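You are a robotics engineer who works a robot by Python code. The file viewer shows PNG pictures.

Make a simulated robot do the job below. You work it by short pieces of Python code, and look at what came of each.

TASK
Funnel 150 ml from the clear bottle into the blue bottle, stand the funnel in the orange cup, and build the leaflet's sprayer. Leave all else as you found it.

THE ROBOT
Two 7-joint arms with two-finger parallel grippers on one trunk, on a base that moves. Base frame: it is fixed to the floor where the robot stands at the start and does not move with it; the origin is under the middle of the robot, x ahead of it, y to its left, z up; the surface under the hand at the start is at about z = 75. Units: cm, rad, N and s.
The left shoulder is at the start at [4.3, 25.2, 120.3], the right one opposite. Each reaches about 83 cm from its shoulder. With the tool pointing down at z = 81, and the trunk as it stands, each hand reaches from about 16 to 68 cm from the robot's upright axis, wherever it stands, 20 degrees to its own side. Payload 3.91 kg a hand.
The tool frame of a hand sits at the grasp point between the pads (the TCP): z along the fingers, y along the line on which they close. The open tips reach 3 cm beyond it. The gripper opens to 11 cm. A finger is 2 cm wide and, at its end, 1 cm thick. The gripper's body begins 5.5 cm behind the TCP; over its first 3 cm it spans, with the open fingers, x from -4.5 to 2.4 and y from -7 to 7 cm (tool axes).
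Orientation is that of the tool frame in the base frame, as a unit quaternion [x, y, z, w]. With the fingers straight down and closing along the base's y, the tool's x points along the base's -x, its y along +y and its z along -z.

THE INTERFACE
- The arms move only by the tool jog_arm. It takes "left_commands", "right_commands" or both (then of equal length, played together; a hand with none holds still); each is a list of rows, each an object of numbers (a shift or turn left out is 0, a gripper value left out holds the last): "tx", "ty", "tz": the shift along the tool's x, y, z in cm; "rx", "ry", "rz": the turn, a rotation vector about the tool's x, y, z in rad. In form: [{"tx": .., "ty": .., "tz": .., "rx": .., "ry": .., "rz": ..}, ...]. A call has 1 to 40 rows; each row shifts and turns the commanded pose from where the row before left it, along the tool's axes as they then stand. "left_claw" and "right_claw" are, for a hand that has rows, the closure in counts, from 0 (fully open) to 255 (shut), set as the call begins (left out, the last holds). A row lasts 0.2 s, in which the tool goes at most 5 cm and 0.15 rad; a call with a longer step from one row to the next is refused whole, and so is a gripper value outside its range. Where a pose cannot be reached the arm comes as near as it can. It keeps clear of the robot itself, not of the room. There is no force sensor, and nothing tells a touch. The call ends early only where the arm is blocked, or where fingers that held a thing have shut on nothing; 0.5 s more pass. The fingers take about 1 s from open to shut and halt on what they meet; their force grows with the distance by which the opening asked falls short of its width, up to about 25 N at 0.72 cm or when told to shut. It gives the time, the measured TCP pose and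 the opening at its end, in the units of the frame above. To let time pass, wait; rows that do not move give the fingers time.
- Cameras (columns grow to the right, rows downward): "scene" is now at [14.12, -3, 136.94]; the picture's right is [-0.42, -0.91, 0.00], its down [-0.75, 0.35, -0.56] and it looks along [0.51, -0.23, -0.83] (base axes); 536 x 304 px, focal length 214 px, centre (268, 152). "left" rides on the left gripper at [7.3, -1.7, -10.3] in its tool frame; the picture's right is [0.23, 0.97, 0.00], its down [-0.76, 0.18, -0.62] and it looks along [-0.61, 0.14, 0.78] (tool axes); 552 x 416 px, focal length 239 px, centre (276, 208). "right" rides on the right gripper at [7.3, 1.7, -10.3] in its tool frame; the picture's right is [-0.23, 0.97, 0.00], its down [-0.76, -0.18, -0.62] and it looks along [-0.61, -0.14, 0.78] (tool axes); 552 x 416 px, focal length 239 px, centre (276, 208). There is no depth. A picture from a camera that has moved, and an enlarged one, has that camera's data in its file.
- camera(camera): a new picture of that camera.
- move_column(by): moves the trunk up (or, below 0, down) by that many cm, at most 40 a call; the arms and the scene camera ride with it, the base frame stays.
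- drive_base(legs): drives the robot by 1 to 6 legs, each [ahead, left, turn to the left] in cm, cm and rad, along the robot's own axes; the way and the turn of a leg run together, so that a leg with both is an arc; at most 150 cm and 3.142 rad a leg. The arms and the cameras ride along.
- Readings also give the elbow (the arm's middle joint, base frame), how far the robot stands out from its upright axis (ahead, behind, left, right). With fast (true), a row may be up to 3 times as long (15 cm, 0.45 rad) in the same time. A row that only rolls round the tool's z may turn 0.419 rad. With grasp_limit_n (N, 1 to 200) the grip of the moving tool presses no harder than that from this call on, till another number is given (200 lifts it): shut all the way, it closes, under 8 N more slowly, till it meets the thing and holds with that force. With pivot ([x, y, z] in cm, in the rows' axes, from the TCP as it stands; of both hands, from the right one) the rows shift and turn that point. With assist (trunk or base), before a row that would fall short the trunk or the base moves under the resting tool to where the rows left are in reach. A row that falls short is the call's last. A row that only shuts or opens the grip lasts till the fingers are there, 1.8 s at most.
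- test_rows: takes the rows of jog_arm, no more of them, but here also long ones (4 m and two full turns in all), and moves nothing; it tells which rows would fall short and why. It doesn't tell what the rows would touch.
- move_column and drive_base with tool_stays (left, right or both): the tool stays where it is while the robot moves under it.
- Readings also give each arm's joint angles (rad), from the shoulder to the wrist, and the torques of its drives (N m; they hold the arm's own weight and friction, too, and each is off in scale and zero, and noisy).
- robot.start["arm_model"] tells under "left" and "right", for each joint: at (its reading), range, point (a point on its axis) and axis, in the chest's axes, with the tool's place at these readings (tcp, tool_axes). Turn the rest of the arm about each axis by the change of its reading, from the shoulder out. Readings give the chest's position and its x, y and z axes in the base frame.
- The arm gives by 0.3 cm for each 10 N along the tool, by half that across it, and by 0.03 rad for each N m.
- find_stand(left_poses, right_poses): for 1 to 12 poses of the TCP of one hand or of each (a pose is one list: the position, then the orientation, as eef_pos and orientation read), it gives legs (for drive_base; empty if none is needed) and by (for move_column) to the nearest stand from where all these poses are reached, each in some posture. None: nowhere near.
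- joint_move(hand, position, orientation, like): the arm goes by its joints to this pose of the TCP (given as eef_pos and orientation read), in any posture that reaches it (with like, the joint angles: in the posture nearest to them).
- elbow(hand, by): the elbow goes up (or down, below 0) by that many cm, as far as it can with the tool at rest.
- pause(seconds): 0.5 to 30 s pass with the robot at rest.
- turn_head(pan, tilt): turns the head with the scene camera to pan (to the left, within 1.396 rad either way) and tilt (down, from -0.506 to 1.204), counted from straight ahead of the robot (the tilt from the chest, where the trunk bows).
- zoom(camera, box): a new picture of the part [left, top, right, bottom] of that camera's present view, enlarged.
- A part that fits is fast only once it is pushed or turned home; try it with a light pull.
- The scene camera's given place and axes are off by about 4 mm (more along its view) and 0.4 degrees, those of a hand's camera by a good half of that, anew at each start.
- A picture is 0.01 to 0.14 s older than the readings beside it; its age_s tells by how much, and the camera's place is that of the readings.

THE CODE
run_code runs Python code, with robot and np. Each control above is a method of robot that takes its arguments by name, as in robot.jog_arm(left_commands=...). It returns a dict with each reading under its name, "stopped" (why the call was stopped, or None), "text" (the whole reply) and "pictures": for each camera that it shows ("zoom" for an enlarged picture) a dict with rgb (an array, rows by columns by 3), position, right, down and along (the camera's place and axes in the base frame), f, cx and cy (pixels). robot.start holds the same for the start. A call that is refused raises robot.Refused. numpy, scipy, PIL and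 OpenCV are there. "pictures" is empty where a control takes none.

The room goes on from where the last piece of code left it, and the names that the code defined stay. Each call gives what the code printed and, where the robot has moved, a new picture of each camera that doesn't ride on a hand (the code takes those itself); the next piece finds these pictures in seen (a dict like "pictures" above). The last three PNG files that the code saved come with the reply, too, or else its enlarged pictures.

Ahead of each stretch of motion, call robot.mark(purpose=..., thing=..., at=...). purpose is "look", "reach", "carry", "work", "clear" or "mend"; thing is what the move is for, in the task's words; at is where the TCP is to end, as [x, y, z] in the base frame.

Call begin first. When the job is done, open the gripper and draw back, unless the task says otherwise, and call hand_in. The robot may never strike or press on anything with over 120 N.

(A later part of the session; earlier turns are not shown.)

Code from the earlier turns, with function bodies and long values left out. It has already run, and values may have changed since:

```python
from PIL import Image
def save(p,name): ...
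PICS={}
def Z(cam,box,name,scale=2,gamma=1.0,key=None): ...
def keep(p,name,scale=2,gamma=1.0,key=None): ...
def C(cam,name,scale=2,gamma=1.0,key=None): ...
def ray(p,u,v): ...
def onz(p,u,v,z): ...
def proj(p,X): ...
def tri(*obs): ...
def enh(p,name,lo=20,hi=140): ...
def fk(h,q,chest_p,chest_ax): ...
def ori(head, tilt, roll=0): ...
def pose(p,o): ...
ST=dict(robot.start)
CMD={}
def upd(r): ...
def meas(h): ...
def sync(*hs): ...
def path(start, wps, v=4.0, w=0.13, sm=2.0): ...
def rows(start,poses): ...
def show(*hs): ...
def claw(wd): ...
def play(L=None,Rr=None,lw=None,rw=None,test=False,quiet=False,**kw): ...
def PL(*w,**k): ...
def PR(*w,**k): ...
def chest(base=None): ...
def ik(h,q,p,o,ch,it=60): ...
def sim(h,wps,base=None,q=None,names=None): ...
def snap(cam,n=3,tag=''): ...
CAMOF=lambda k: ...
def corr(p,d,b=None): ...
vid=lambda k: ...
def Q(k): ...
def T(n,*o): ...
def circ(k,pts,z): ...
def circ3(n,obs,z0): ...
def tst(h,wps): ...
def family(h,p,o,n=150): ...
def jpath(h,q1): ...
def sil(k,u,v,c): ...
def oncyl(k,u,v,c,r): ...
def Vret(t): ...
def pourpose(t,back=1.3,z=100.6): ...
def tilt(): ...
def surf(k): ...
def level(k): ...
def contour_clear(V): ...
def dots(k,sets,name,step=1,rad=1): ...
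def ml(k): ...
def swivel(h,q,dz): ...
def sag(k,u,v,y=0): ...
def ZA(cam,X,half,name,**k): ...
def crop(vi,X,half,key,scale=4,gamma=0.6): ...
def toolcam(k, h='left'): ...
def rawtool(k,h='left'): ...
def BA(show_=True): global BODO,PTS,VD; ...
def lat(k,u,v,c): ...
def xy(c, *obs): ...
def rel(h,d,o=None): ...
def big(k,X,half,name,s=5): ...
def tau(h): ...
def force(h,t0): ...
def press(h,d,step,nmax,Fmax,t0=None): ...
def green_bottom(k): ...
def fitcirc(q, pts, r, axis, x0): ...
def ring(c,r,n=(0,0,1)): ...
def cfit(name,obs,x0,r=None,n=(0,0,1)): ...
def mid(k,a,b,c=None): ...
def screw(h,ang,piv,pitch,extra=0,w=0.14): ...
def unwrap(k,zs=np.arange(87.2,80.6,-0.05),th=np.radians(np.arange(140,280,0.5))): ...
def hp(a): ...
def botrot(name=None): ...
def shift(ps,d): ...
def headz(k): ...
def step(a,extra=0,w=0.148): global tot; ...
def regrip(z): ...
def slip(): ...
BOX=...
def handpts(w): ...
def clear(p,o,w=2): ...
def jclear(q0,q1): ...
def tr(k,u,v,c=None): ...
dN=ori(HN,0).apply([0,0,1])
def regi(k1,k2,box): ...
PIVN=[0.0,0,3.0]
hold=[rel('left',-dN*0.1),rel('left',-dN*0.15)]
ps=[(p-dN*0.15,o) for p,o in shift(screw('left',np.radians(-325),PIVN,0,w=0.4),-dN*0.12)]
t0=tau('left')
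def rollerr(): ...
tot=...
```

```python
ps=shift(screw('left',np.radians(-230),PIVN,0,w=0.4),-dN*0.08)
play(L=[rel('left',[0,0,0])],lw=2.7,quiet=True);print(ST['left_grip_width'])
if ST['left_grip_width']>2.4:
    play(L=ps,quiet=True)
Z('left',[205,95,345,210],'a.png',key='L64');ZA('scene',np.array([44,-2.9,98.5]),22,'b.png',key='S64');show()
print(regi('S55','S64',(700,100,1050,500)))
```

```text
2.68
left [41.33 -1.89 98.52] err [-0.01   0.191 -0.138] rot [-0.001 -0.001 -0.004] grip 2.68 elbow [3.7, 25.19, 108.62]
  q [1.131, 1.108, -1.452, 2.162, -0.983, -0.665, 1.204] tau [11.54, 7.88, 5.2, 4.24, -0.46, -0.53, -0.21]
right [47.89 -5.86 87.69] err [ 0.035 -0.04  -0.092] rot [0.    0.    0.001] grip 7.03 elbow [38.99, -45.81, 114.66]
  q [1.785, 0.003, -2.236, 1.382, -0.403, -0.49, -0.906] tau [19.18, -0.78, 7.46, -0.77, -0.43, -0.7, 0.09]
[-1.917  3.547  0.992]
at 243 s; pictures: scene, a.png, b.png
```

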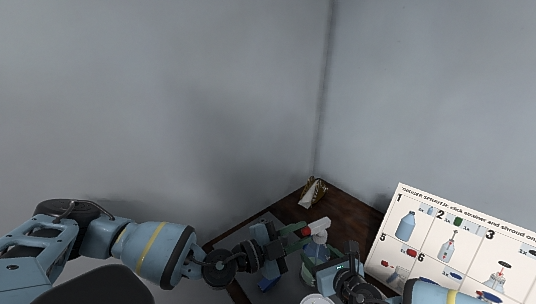

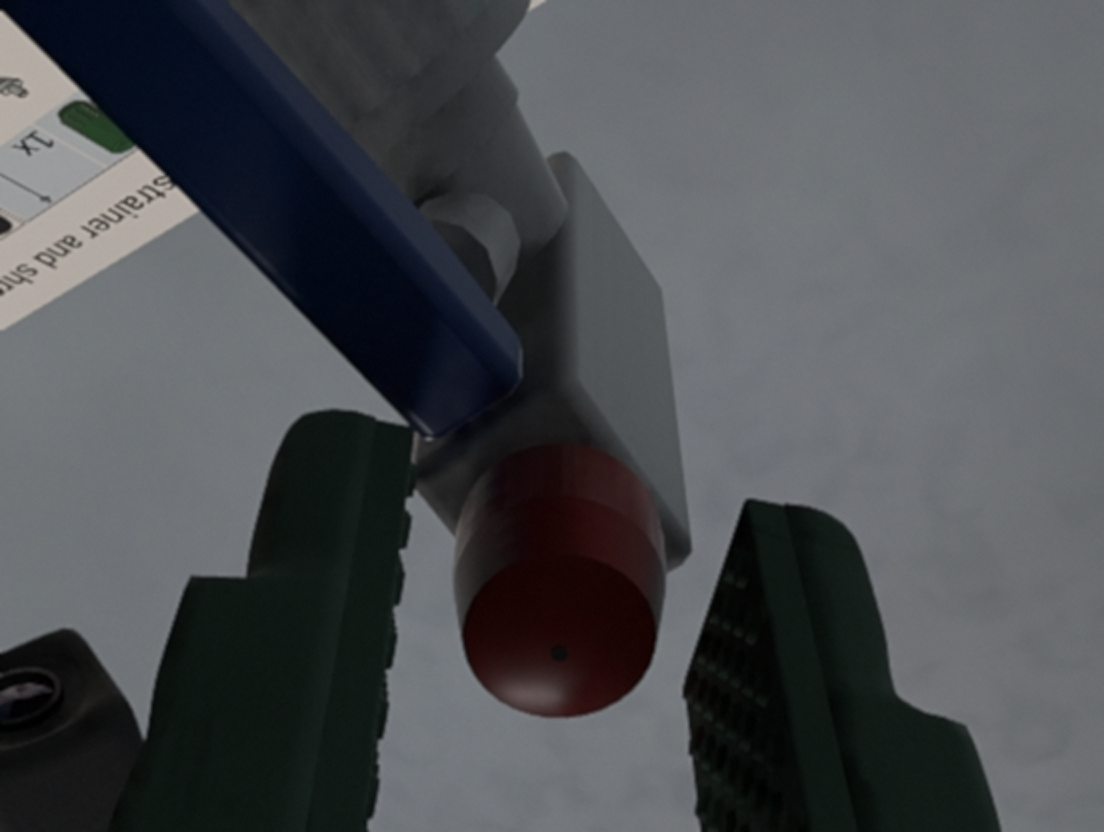

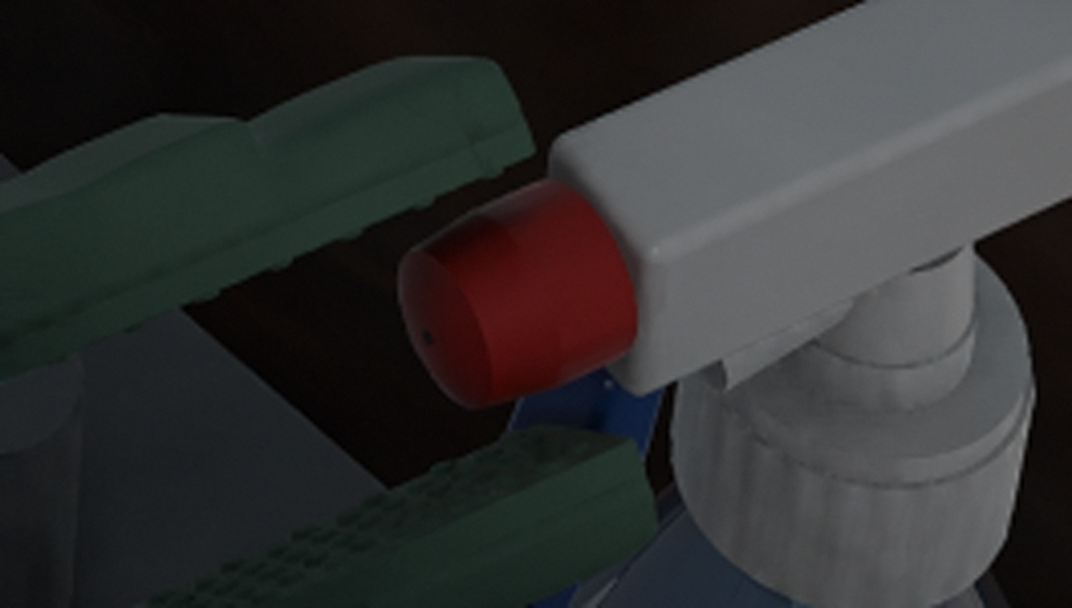

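```python
play(L=[rel('left',[0,0,0])],lw=0,quiet=True);t0=tau('left');print(ST['left_grip_width'],t0)
ZA('scene',np.array([44,-2.9,98.5]),22,None,key='S65');print(regi('S55','S65',(700,100,1050,500)))
tot=0
for a in [40,30,25,25]:
    r=play(L=screw('left',np.radians(a),PIVN,0.15,w=0.2),quiet=True);tot+=a
    ZA('scene',np.array([44,-2.9,98.5]),22,'b.png',key='S66')
    print(tot,'tau7',tau('left')[6],'rollerr %.3f'%rollerr(),ST['left_grip_width'],ST['left_joint angles'][6],tau('left'),regi('S55','S66',(700,100,1050,500)))
    if tau('left')[6]<-0.34 or r['stopped']: break
Z('left',[205,95,345,210],'a.png',key='L66');show()
```

```text
1.69 [11.25  6.5   4.48  4.16 -0.53 -0.28 -0.18]
[-0.376  6.245  0.992]
40 tau7 -0.23 rollerr -0.000 1.67 0.543 [11.58  6.56  4.58  3.98 -0.7  -0.38 -0.23] [3.478 6.073 0.991]
70 tau7 -0.21 rollerr 0.002 1.67 0.045 [11.89  5.08  4.7   3.78 -0.7  -0.2  -0.21] [ 6.263 10.769  0.988]
95 tau7 -0.34 rollerr 0.001 1.62 -0.351 [13.    5.47  4.65  3.75 -0.54 -0.52 -0.34] [-3.799  3.978  0.993]
120 tau7 -0.37 rollerr 0.003 1.72 -0.778 [12.6   5.21  4.97  3.35 -0.85 -0.65 -0.37] [0.78  4.683 0.991]
left [41.32 -1.95 98.48] err [-0.068  0.145 -0.178] rot [ 0.004  0.002 -0.005] grip 1.72 elbow [6.11, 25.58, 111.61]
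  q [1.442, 1.098, -1.817, 2.166, -0.998, -0.791, -0.778] tau [12.6, 5.21, 4.97, 3.35, -0.85, -0.65, -0.37]
right [47.95 -5.75 87.71] err [ 0.095  0.07  -0.072] rot [ 0.006 -0.001 -0.001] grip 7.03 elbow [39.06, -45.51, 114.21]
  q [1.782, 0.007, -2.231, 1.386, -0.412, -0.492, -0.904] tau [19.63, -1.2, 7.04, -0.48, -0.25, -0.68, -0.01]
at 248 s; pictures: scene, b.png, a.png
```

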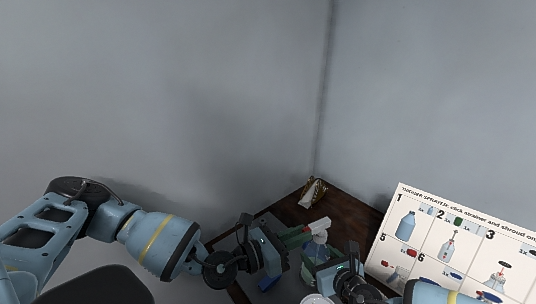

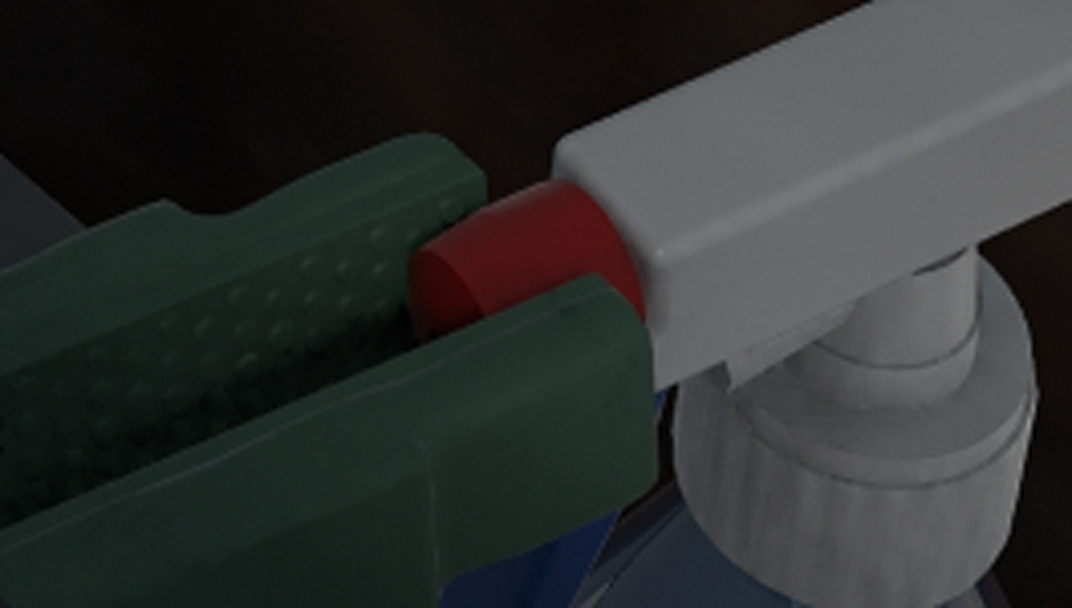

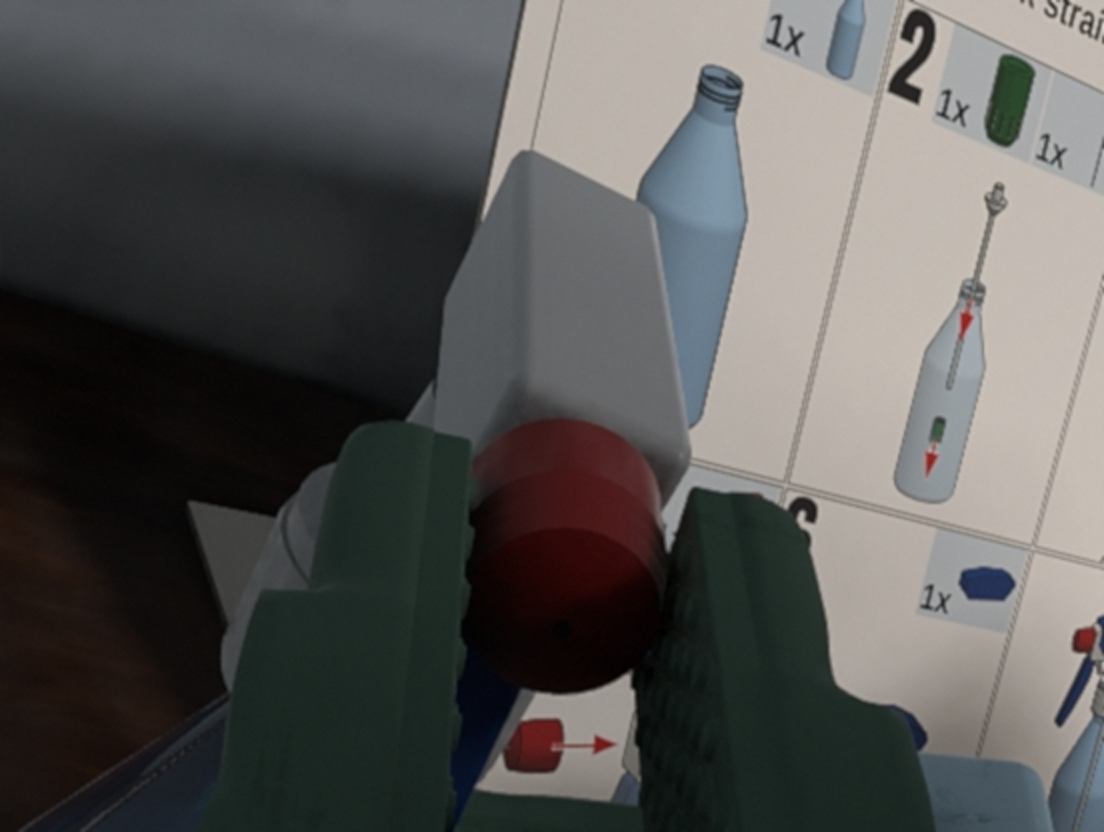

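```python
r=play(L=shift(screw('left',np.radians(30),PIVN,0,w=0.12),np.array([0,0,0.08])+dN*0.05),quiet=True)
ZA('scene',np.array([44,-2.9,98.5]),22,'b.png',key='S67');Z('left',[205,95,345,210],'a.png',key='L67')
print('tau7',tau('left')[6],'rollerr %.3f'%rollerr(),ST['left_grip_width'],tau('left'),regi('S55','S67',(700,100,1050,500)))
show()
```

```text
Traceback (most recent call last):
  File "code119", line 3, in <module>
    print('tau7',tau('left')[6],'rollerr %.3f'%rollerr(),ST['left_grip_width'],tau('left'),regi('S55','S67',(700,100,1050,500)))
                                                                                           ~~~~^^^^^^^^^^^^^^^^^^^^^^^^^^^^^^^^
  File "code109", line 7, in regi
    return np.array([x-l+f(*m[y,x-1:x+2]),y-t+f(*m[y-1:y+2,x]),m.max()])
                         ~^^^^^^^^^^^^^^^
TypeError: regi.<locals>.<lambda>() missing 1 required positional argument: 'c'
at 249 s; pictures: scene, b.png, a.png
```

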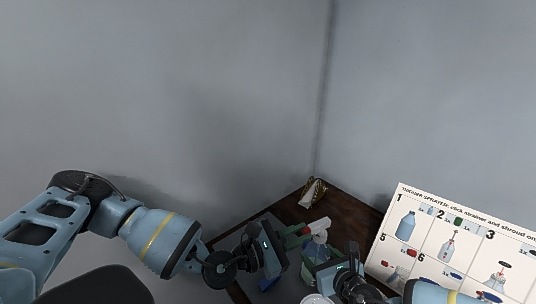

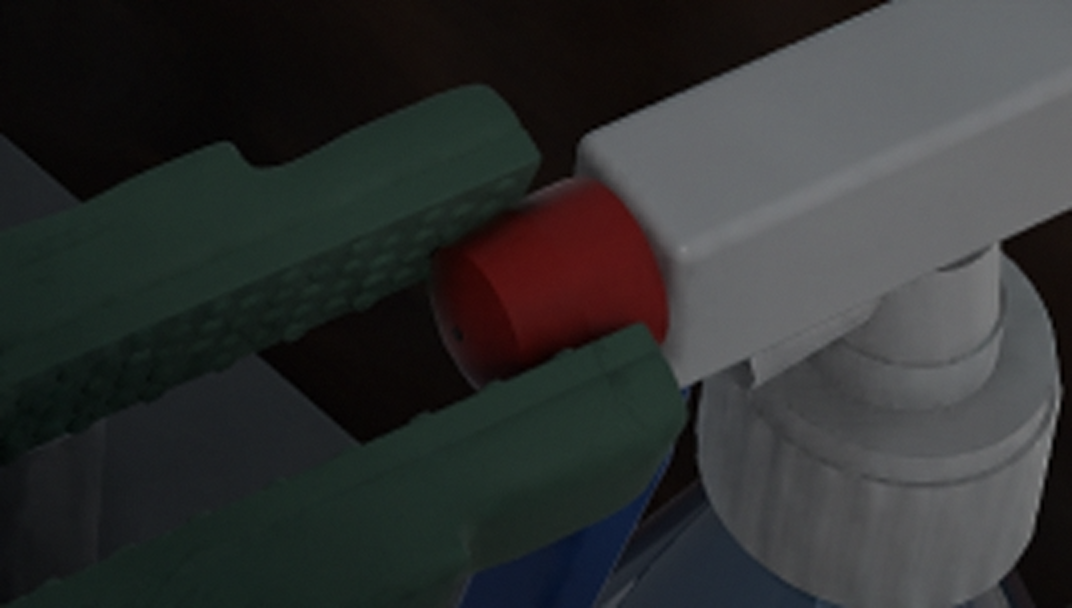

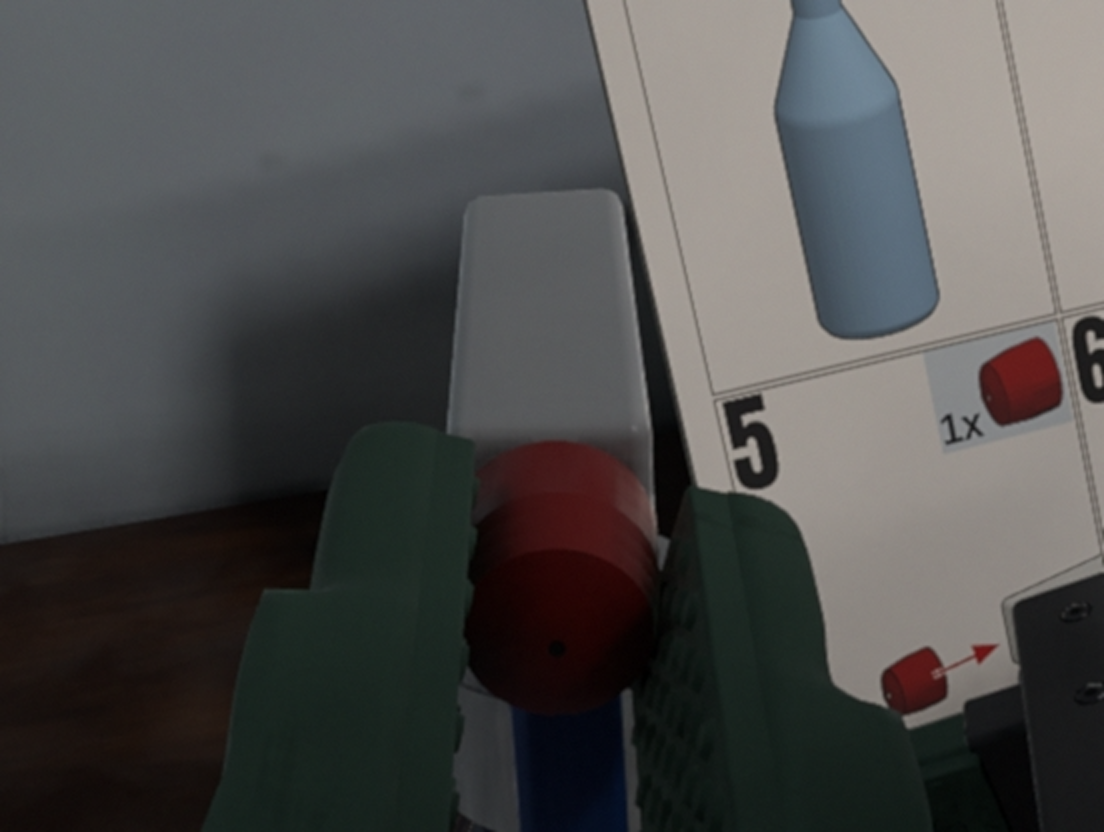

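```python
print('tau7',tau('left')[6],'rollerr %.3f'%rollerr(),ST['left_grip_width'],tau('left'))
show()
for k in ['S55','S64','S66','S67']:
    print(k,PICS[k]['cx'],PICS[k]['cy'],PICS[k]['position'],regi('S64',k,(690,100,1000,500)),regi('S64',k,(620,215,700,290)))
for k in ['S66','S67']:
    print(k,regi('S64',k,(400,230,500,310)),regi('S64',k,(520,165,620,260)),regi('S64',k,(535,110,620,170)))
```

```text
tau7 -0.4 rollerr -0.004 1.68 [13.73  4.86  5.18  2.75 -0.71 -0.65 -0.4 ]
left [41.43 -2.12 98.66] err [-0.005 -0.01  -0.078] rot [-0.004  0.001 -0.004] grip 1.68 elbow [6.86, 25.78, 112.98]
  q [1.527, 1.089, -1.909, 2.168, -1.002, -0.824, -1.264] tau [13.73, 4.86, 5.18, 2.75, -0.71, -0.65, -0.4]
right [47.96 -5.75 87.71] err [ 0.105  0.07  -0.072] rot [0.003 0.    0.   ] grip 7.03 elbow [38.84, -45.64, 114.57]
  q [1.785, 0.007, -2.232, 1.386, -0.407, -0.492, -0.904] tau [18.69, -1.05, 7.24, -0.69, -0.31, -0.51, -0.02]
S55 -412.4 -1629.4 [ 11.72 -22.65 140.92] [ 1.245 -3.402  0.988] [ 1.212 -4.527  0.978]
S64 -412.4 -1629.4 [ 11.66 -22.66 141.01] [0.    0.001 1.   ] [-0.005  0.003  1.   ]
S66 -412.4 -1629.4 [ 11.71 -22.65 140.95] [3.413 1.244 0.988] [6.377 2.789 0.983]
S67 -388.2 -1629.4 [ 11.73 -22.65 140.92] [26.841 -0.977  0.988] [28.389 -0.479  0.989]
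S66 [-248.7    -49.695    0.696] [2.582 1.647 0.972] [0.951 2.959 0.983]
S67 [-189.307 -102.534    0.71 ] [26.658 -1.766  0.99 ] [26.218 -0.803  0.993]
at 249 s; pictures: none, as the robot has not moved
```

```python
t0=tau('left')
robot.mark(purpose='work',thing='nozzle',at=list(CMD['left'][0]-dN*0.4))
play(L=[rel('left',-dN*0.2),rel('left',-dN*0.4)],quiet=True);print(force('left',t0).round(1),ST['left_grip_width'])
ZA('scene',np.array([44,-2.9,98.5]),22,'b.png',key='S68');Z('left',[205,95,345,210],'a.png',key='L68')
k='S68';print(PICS[k]['cx'],regi('S67',k,(690,100,1000,500)),regi('S67',k,(440,300,480,360)),regi('S67',k,(560,165,660,260)))
show()
```

```text
[ 5.1 -1.9 -1.8] 1.67
-412.4 [-38.768   3.827   0.988] [-41.894   7.916   0.96 ] [-42.315   6.978   0.997]
left [41.21 -2.07 98.55] err [ 0.157 -0.077 -0.188] rot [-0.006 -0.001 -0.002] grip 1.67 elbow [6.82, 25.73, 112.65]
  q [1.524, 1.094, -1.911, 2.171, -1.009, -0.826, -1.262] tau [12.79, 6.2, 5.22, 3.44, -0.91, -0.86, -0.29]
right [47.82 -5.74 87.68] err [-0.035  0.08  -0.102] rot [ 0.002 -0.007  0.002] grip 7.03 elbow [38.91, -45.25, 114.51]
  q [1.789, 0.002, -2.238, 1.388, -0.401, -0.497, -0.911] tau [19.63, 0.65, 6.43, -1.57, -0.01, -1.0, 0.15]
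at 250 s; pictures: scene, b.png, a.png
```

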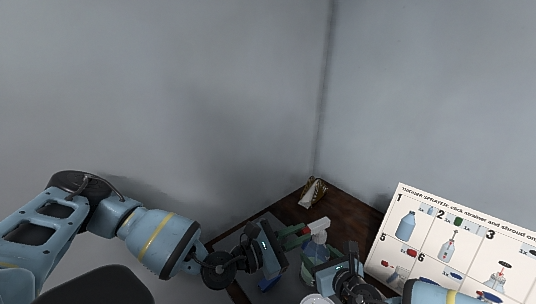

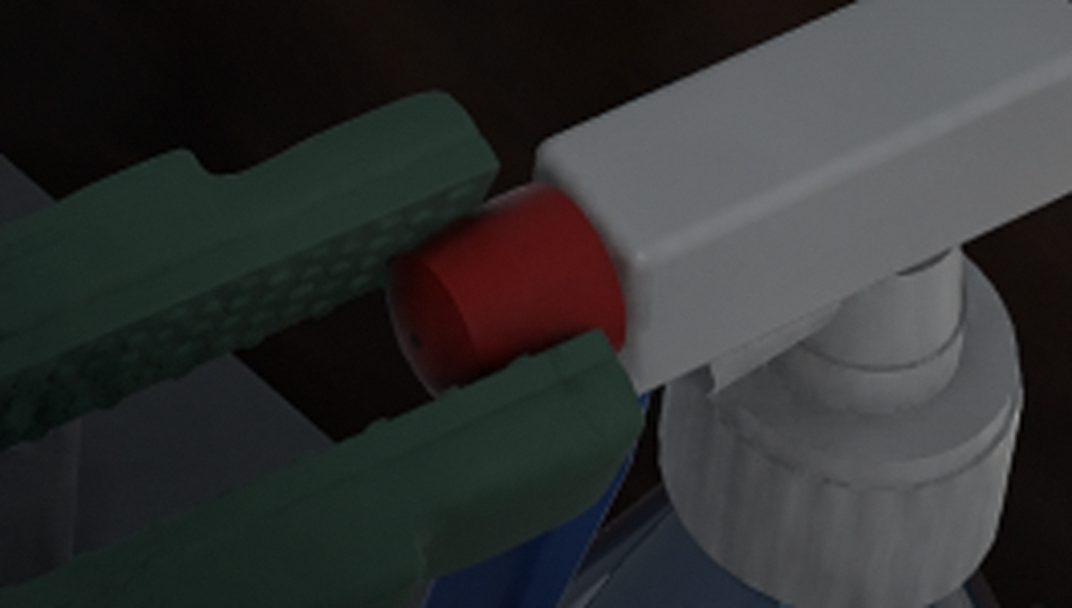

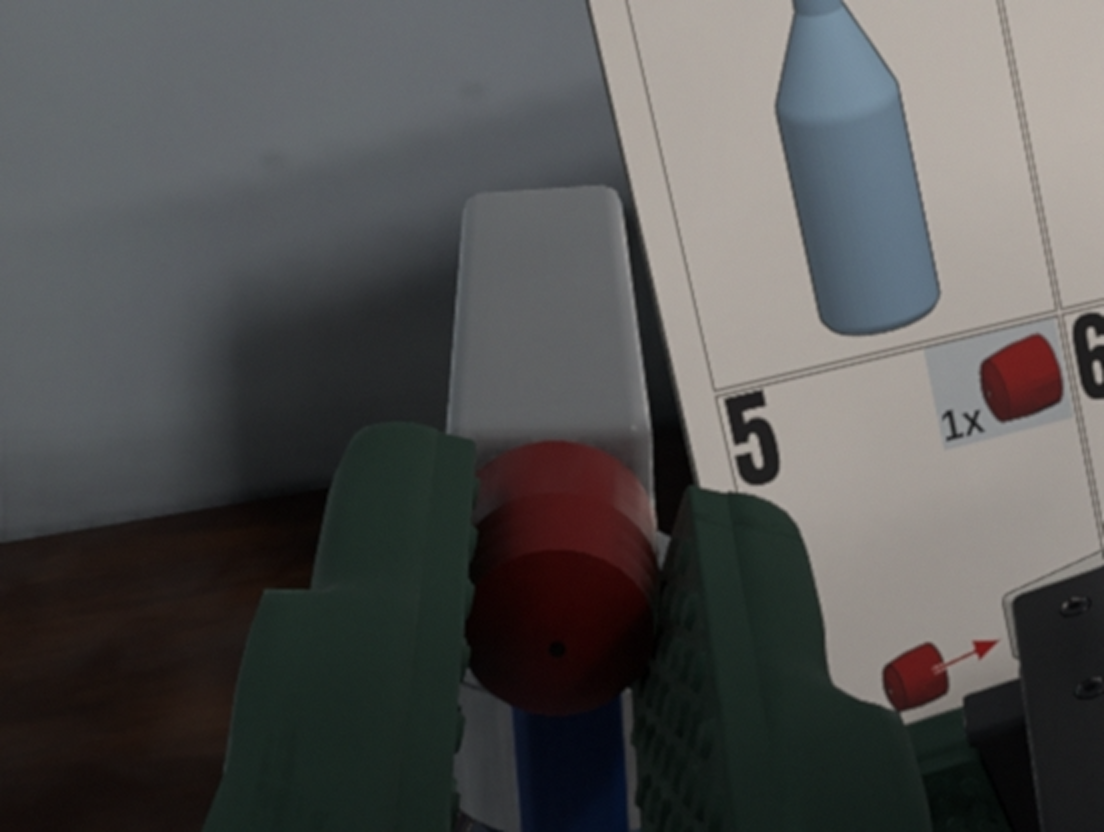

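```python
SHC=np.array([37.7,3.6,77.0])
print(BOX)
for tl in [35,45,60,70]:
    o=ori(356,tl);p=SHC-o.apply([0,0,1.8]);o2=ori(343,tl);p2=np.array([48.6,-4.3,99.3])-o2.apply([0,0,1.8])
    print('tilt',tl,clear(p,o,4.5),clear(p2,o2,2.5))
    w=[rel('left',-dN*4),((35,3,93),ori(350,tl*0.7)),(p,o),(p+[0,0,24],o2),(p2,o2)]
    sim('left',w)
    tst('left',w)
ZA('scene',SHC,30,'b.png',key='S69',gamma=0.6)
```

```text
[([-2.5, -5.6, -13.5], [2.4, 5.6, -5.5]), ([-4.5, -2, -10], [0, 2, -5.5]), ([-4.3, -4.3, -24], [4.3, 4.3, -12]), ([2, -3.8, -15], [10.5, 3.8, -8.5])]
tilt 35 [9.138 6.346 4.753] [ 1.918 13.409  0.   ]
[37.225 -0.831 98.738] q [ 1.49  1.2  -1.94  2.27 -1.08 -0.84 -1.26] err 0.000 elbow [  3.  27. 113.] maxy 27
[35  3 93] q [ 1.58  1.28 -1.99  2.33 -0.44 -0.74 -1.38] err 0.000 elbow [  1.  27. 115.] maxy 27
[36.229  3.703 78.032] q [ 1.38  1.   -2.03  1.96 -0.47 -0.8  -1.22] err 0.000 elbow [  8.  24. 109.] maxy 27
[ 36.229   3.703 102.032] q [ 2.19  1.37 -2.17  2.4   0.54 -0.6  -2.08] err 0.000 elbow [ -1.  28. 121.] maxy 28
[ 47.19   -3.869 100.332] q [ 2.05  0.89 -2.04  2.1   0.44 -0.67 -1.77] err 0.000 elbow [ 14.  23. 122.] maxy 27
left every row is in reach
tilt 45 [7.084 5.967 4.807] [ 2.164 13.183  0.   ]
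[37.225 -0.831 98.738] q [ 1.49  1.2  -1.94  2.27 -1.08 -0.84 -1.26] err 0.000 elbow [  3.  27. 113.] maxy 27
[35  3 93] q [ 1.69  1.28 -2.02  2.35 -0.16 -0.74 -1.56] err 0.000 elbow [  2.  28. 116.] maxy 28
[36.43   3.689 78.273] q [ 1.5   0.99 -2.07  1.99 -0.11 -0.76 -1.43] err 0.000 elbow [  9.  24. 111.] maxy 27
[ 36.43    3.689 102.273] q [ 2.34  1.29 -2.22  2.36  0.89 -0.7  -2.26] err 0.000 elbow [  1.  28. 124.] maxy 28
[ 47.383  -3.928 100.573] q [ 2.18  0.82 -2.11  2.05  0.81 -0.68 -1.98] err 0.000 elbow [ 16.  22. 125.] maxy 27
left every row is in reach
tilt 60 [4.191 5.563 2.899] [ 2.378 12.932  0.   ]
[37.225 -0.831 98.738] q [ 1.49  1.2  -1.94  2.27 -1.08 -0.84 -1.26] err 0.000 elbow [  3.  27. 113.] maxy 27
[35  3 93] q [ 1.85  1.24 -2.08  2.35  0.25 -0.77 -1.8 ] err 0.000 elbow [  3.  27. 118.] maxy 27
[36.802  3.663 78.559] q [ 1.69  0.92 -2.16  1.96  0.44 -0.74 -1.75] err 0.000 elbow [ 12.  24. 114.] maxy 27
[ 36.802   3.663 102.559] q [ 2.41  1.14 -2.2   2.25  1.29 -0.89 -2.45] err 0.000 elbow [  5.  26. 127.] maxy 26
[ 47.739  -4.037 100.859] q [ 2.25  0.7  -2.11  1.9   1.33 -0.79 -2.32] err 0.000 elbow [ 18.  19. 128.] maxy 25
left every row is in reach
tilt 70 [2.652 5.46  0.788] [ 2.334 12.834  0.   ]
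[37.225 -0.831 98.738] q [ 1.49  1.2  -1.94  2.27 -1.08 -0.84 -1.26] err 0.000 elbow [  3.  27. 113.] maxy 27
[35  3 93] q [ 1.94  1.2  -2.11  2.33  0.5  -0.81 -1.93] err 0.000 elbow [  5.  27. 119.] maxy 27
[37.086  3.643 78.691] q [ 1.79  0.85 -2.2   1.89  0.81 -0.75 -1.96] err 0.000 elbow [ 15.  22. 116.] maxy 26
[ 37.086   3.643 102.691] q [ 2.39  1.05 -2.14  2.15  1.49 -1.03 -2.54] err 0.000 elbow [  8.  25. 128.] maxy 25
[ 48.011  -4.12  100.991] q [ 2.23  0.63 -2.06  1.78  1.57 -0.95 -2.5 ] err 0.000 elbow [ 20.  18. 128.] maxy 24
left every row is in reach
at 250 s; pictures: scene, b.png
```

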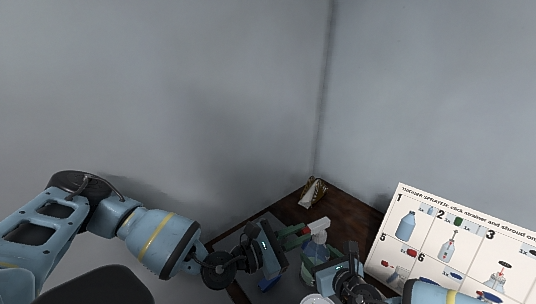

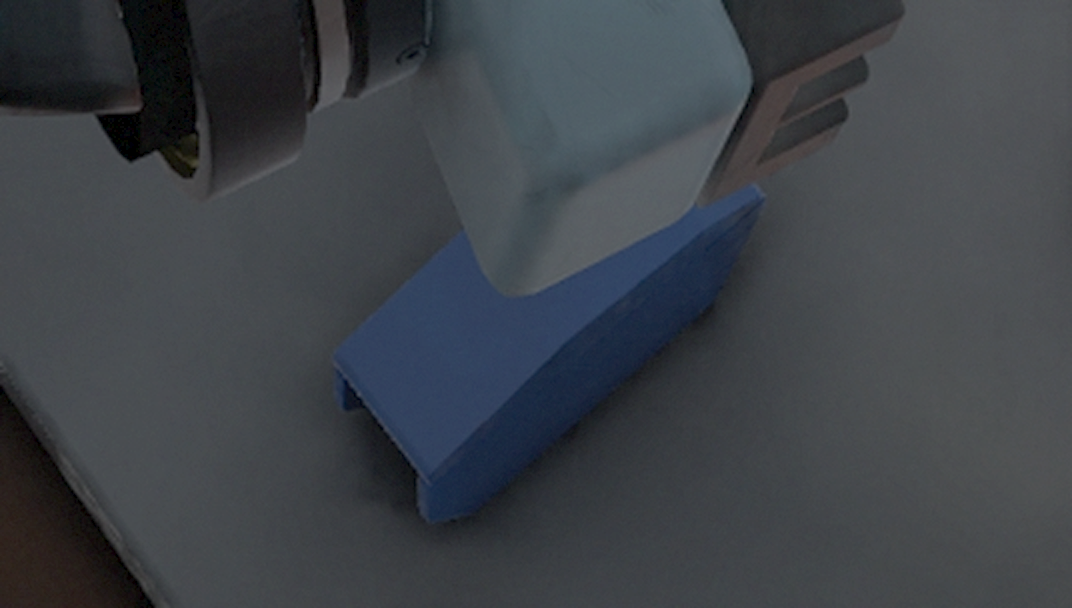

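```python
OS=ori(356,55);dS=OS.apply([0,0,1]);PS=SHC-dS*1.6
robot.mark(purpose='clear',thing='nozzle',at=list(CMD['left'][0]-dN*3))
play(L=[rel('left',dN*0.15)],lw=4.5,quiet=True);print(ST['left_grip_width'])
pre=PS-dS*2+[0,0,5.5]
ps=PL((CMD['left'][0]-dN*3.5,None,2.0),((35,3,93),ori(352,32,4)),(pre,OS))
print(len(ps),np.array([clear(p,o,4.5) for p,o in ps]).round(1).T)
robot.mark(purpose='reach',thing='shroud',at=list(pre))
play(L=ps)
C('left','a.png',key='L70',gamma=0.7);ZA('scene',SHC,30,'b.png',key='S70',gamma=0.6);ZA('left',SHC,90,'c.png',key='L71',gamma=0.6)
print(list(PICS))
```

```text
4.47
12 [[1.6 2.2 3.7 4.4 4.7 5.3 6.  6.  5.8 5.9 6.3 6.6]
 [8.8 9.1 9.5 9.3 8.4 7.8 7.4 7.  6.8 7.  7.2 7.3]
 [0.  1.  2.5 3.3 4.  4.7 5.4 5.8 5.9 5.9 5.5 5. ]]
t 253.2 rows 12
left [35.65  3.8  85.32] err [ 0.01   0.056 -0.129] rot [ 0.001 -0.001 -0.007] grip 4.47 elbow [8.71, 25.69, 117.08]
  q [1.798, 1.059, -2.143, 2.157, 0.422, -0.81, -1.77] tau [13.99, 2.93, 4.42, 2.27, -0.34, -0.13, -0.22]
['R1', 'R2', 'L1', 'S1', 'S2', 'S3', 'S4', 'S5', 'S0', 'L0', 'R0', 'R3', 'R4', 'R5', 'L2', 'L3', 'R6', 'L4', 'L5', 'L6', 'S6', 'S7', 'S8', 'S9', 'S10', 'R7', 'S11', 'R8', 'S12', 'R9', 'L7', 'S13', 'L8', 'L9', 'L10', 'S14', 'L11', 'S15', 'S16', 'R10', 'L12', 'S17', 'Rgrip', 'R11', 'S18', 'Sempty', 'S19', 'S20', 'S21', 'R12', 'S22', 'S23', 'S24', 'R13', 'S25', 'R14', 'L13', 'S26', 'L14', 'S27', 'L15', 'L16', 'L17', 'L18', 'L19', 'L20', 'L21', 'L22', 'S28', 'Lw0', 'Lw1', 'Lw2', 'Lw3', 'Lw4', 'Lw5', 'S29', 'L23', 'L24', 'L25', 'L26', 'S30', 'L27', 'L28', 'S31', 'S31x', 'L29', 'L30', 'L31', 'S32', 'L32', 'S33', 'S32x', 'S33x', 'R15', 'L33', 'S34', 'R16', 'R17', 'L34', 'R18', 'R19', 'L35', 'S35', 'L36', 'S36', 'R20', 'S37', 'L37', 'S38', 'R21', 'L38', 'S39', 'S39x', 'R22', 'L39', 'S40', 'S40x',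 'R23', 'L40', 'R24', 'L41', 'R25', 'S41', 'Lw6', 'L42', 'S42', 'L43', 'S43', 'R26', 'S44', 'R27', 'Sb0', 'Sb', 'R28', 'R29', 'L44', 'S45', 'R30', 'L45', 'S46', 'R31', 'Sb1', 'L46', 'Sb2', 'R32', 'Sb3', 'L47', 'L48', 'Sb4', 'R33', 'L49', 'S47', 'L50', 'L51', 'S48', 'S48x', 'L52', 'L53', 'S49', 'S49x', 'L54', 'S50', 'S50x', 'L55', 'S55', 'S55x', 'L56', 'S56', 'L57', 'S57', 'L58', 'S58', 'L59', 'S59', 'L60', 'S60', 'L61', 'S61', 'S62a', 'L62', 'S62', 'L63', 'S63', 'L64', 'S64', 'S65', 'S66', 'L66', 'S67', 'L67', 'S68', 'L68', 'S69', 'L70', 'S70', 'L71']
at 253 s; pictures: scene, a.png, b.png, c.png
```

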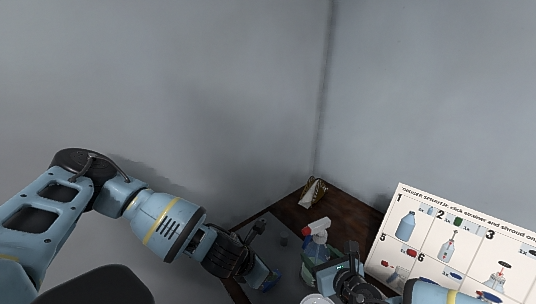

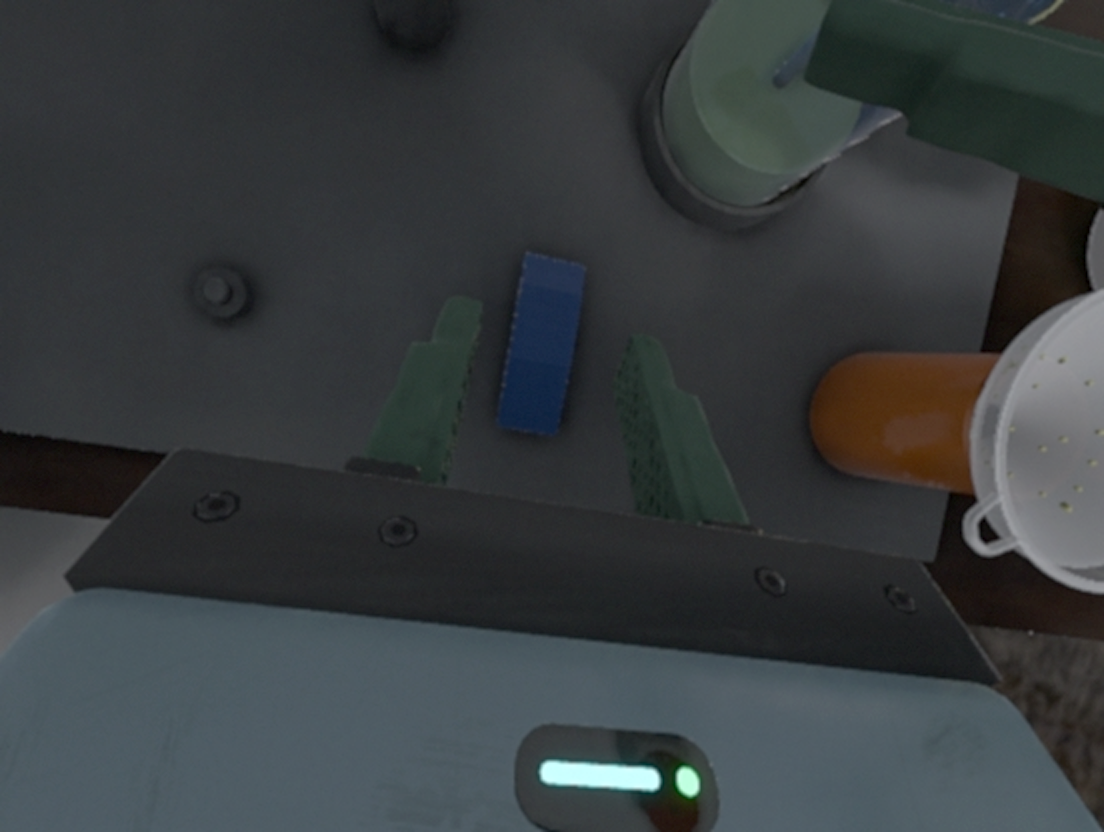

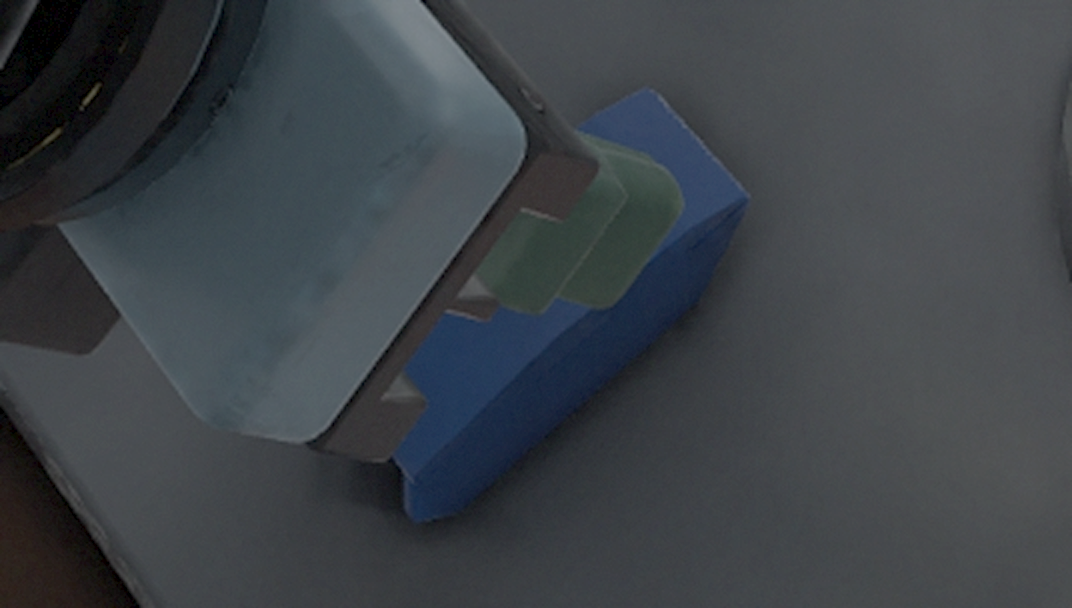

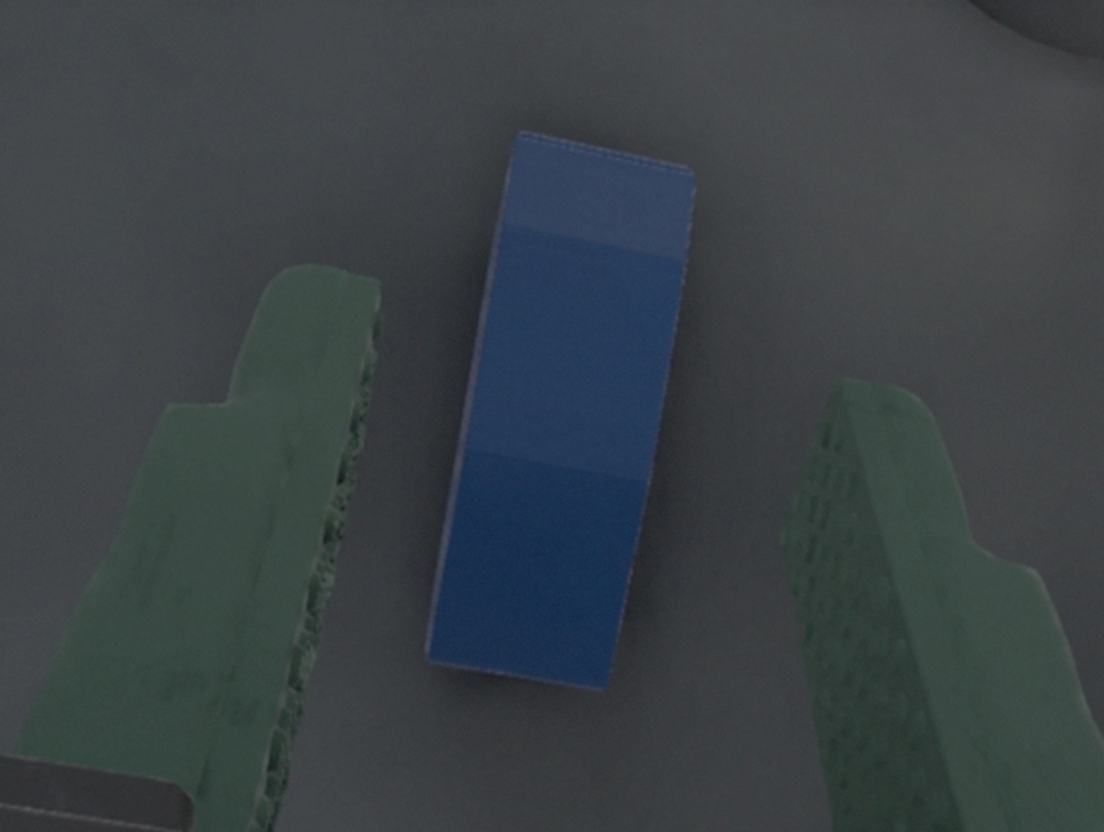

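```python
a=T('shBR',('L71',695,170),('S70',750,201))
b=T('shBL',('L71',517,131),('S70',648,87))
c=T('shFR',('L71',607,689),('S69',431,482))
d=T('shFL',('L71',428,660),('S69',333,357))
e=T('shM1',('L71',650,480),('S69',557,353))
f_=T('shM2',('L71',684,261),('S70',663,247))
ZA('scene',np.array([48,-4,96]),30,'a.png',key='S71',gamma=0.7)
Z('scene',[360,230,490,304],'b.png',key='S72')
C('right','c.png',key='R70')
```

```text
shBR [41.285  2.008 77.633] [0.03, 0.03]
shBL [41.417  4.523 77.767] [0.03, 0.03]
shFR [34.041  2.482 78.035] [0.08, 0.08]
shFL [34.201  4.973 78.044] [0.07, 0.07]
shM1 [36.839  2.332 78.331] [0.06, 0.06]
shM2 [39.696  2.212 78.147] [0.21, 0.21]
at 253 s; pictures: a.png, b.png, c.png
```

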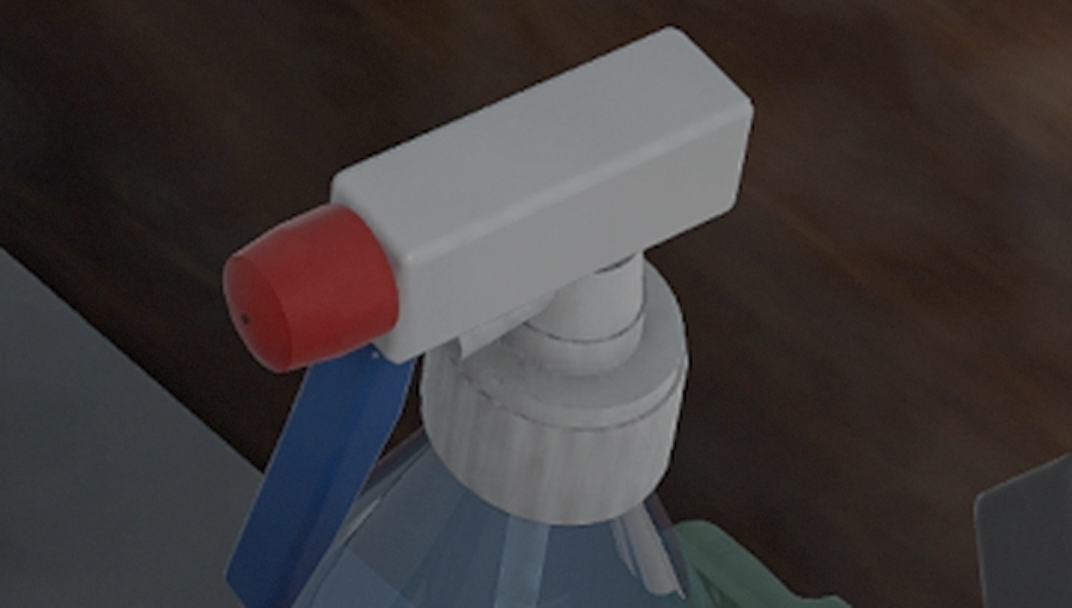

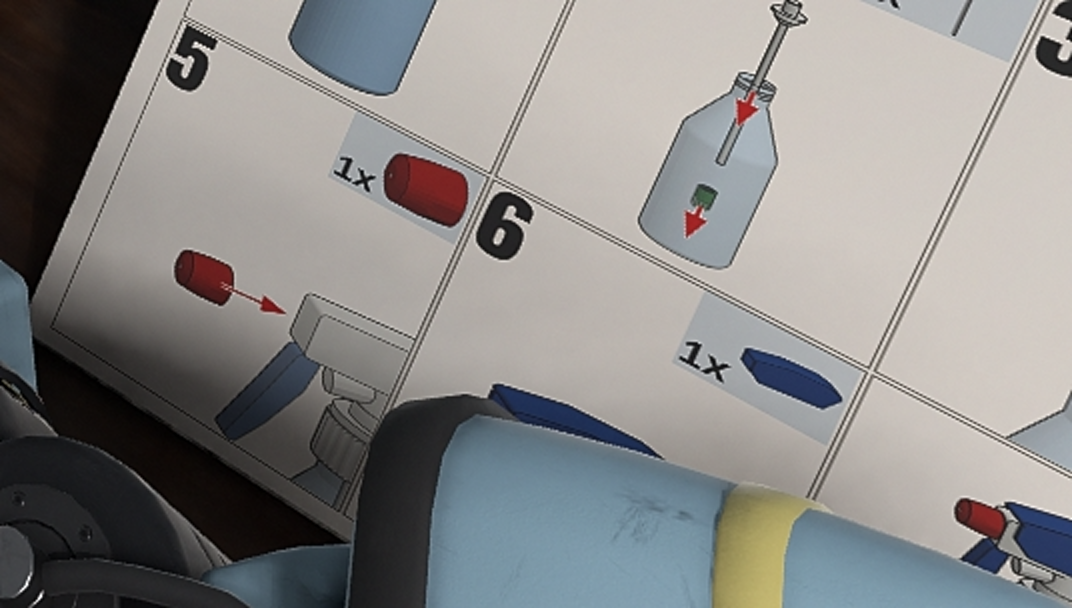

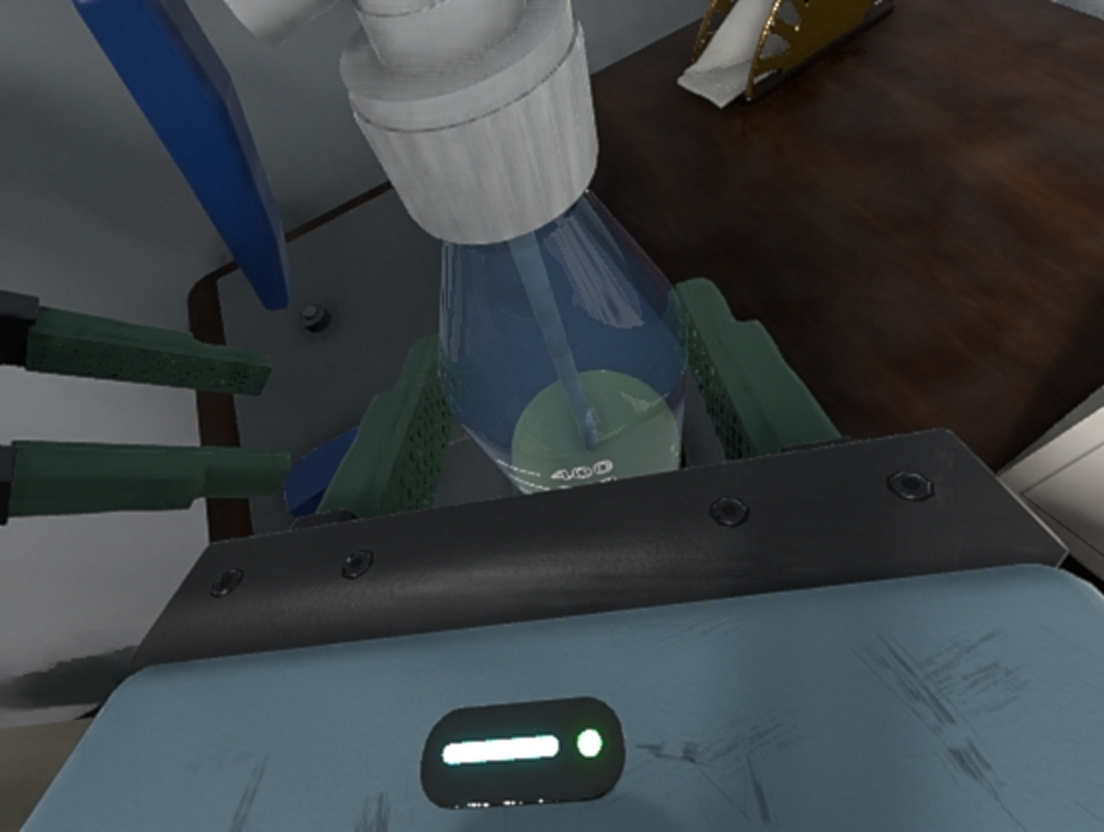

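```python
import os
ks=list(PICS)[:30]
sheet=Image.new('RGB',(6*260,5*190))
from PIL import ImageDraw
for i,k in enumerate(ks):
    im=Image.fromarray(PICS[k]['rgb']);im.thumbnail((256,186));ImageDraw.Draw(im).text((3,3),k,fill=(255,255,0));sheet.paste(im,(i%6*260,i//6*190))
sheet.save('a.png');print(os.listdir('.'))
```

```text
['now.json', '.link', '.new', 'a.png', '.mark', 'c.png', '.shown', 'printed.txt', 'pics', 'b.png']
at 253 s; pictures: a.png
```

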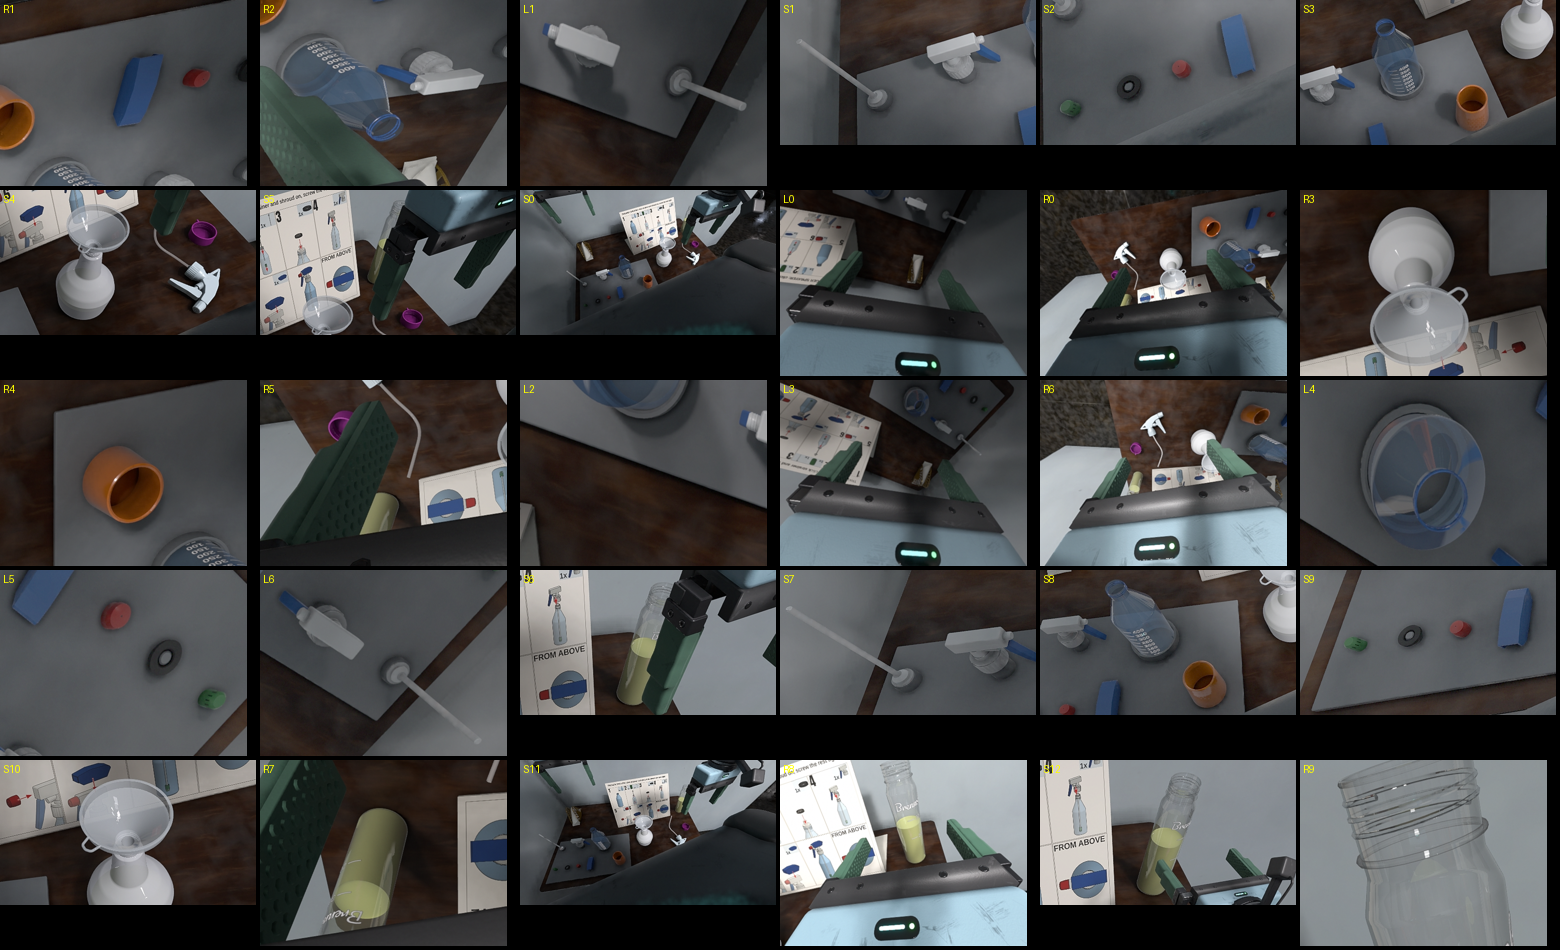

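```python
Image.fromarray(PICS['S6']['rgb'][300:608,0:330]).resize((990,924),Image.BICUBIC).save('a.png')
Image.fromarray(PICS['S5']['rgb'][270:608,0:360]).resize((1080,1014),Image.BICUBIC).save('b.png')
# side profile on the right face
uS=(a+b-c-d);uS[2]=0;uS/=np.linalg.norm(uS);nS=np.array([-uS[1],uS[0],0]);print(np.degrees(np.arctan2(uS[1],uS[0])))
def onpl(k,u,v,P,n):
    o,dd=ray(Q(k),u,v);return o+dd*((P-o)@n)/(dd@n)
for k,u,v in [('S69',431,482),('S69',430,523),('S69',470,515),('S69',557,353),('S69',714,304),('S69',766,197),('S70',697,307),('S70',750,201),('S70',663,247)]:
    X=onpl(k,u,v,c,nS);print(k,u,v,round((X-c)@uS,2),round(X[2],2))
Image.fromarray(PICS['R1']['rgb'][200:620,440:800]).resize((900,1050),Image.BICUBIC).save('c.png')
```

```text
-3.656734580363324
S69 431 482 0.1 77.93
S69 430 523 0.06 76.81
S69 470 515 0.87 76.04
S69 557 353 2.7 78.46
S69 714 304 6.18 75.89
S69 766 197 7.31 77.71
S70 697 307 6.16 75.83
S70 750 201 7.31 77.6
S70 663 247 5.32 78.47
at 253 s; pictures: a.png, b.png, c.png
```

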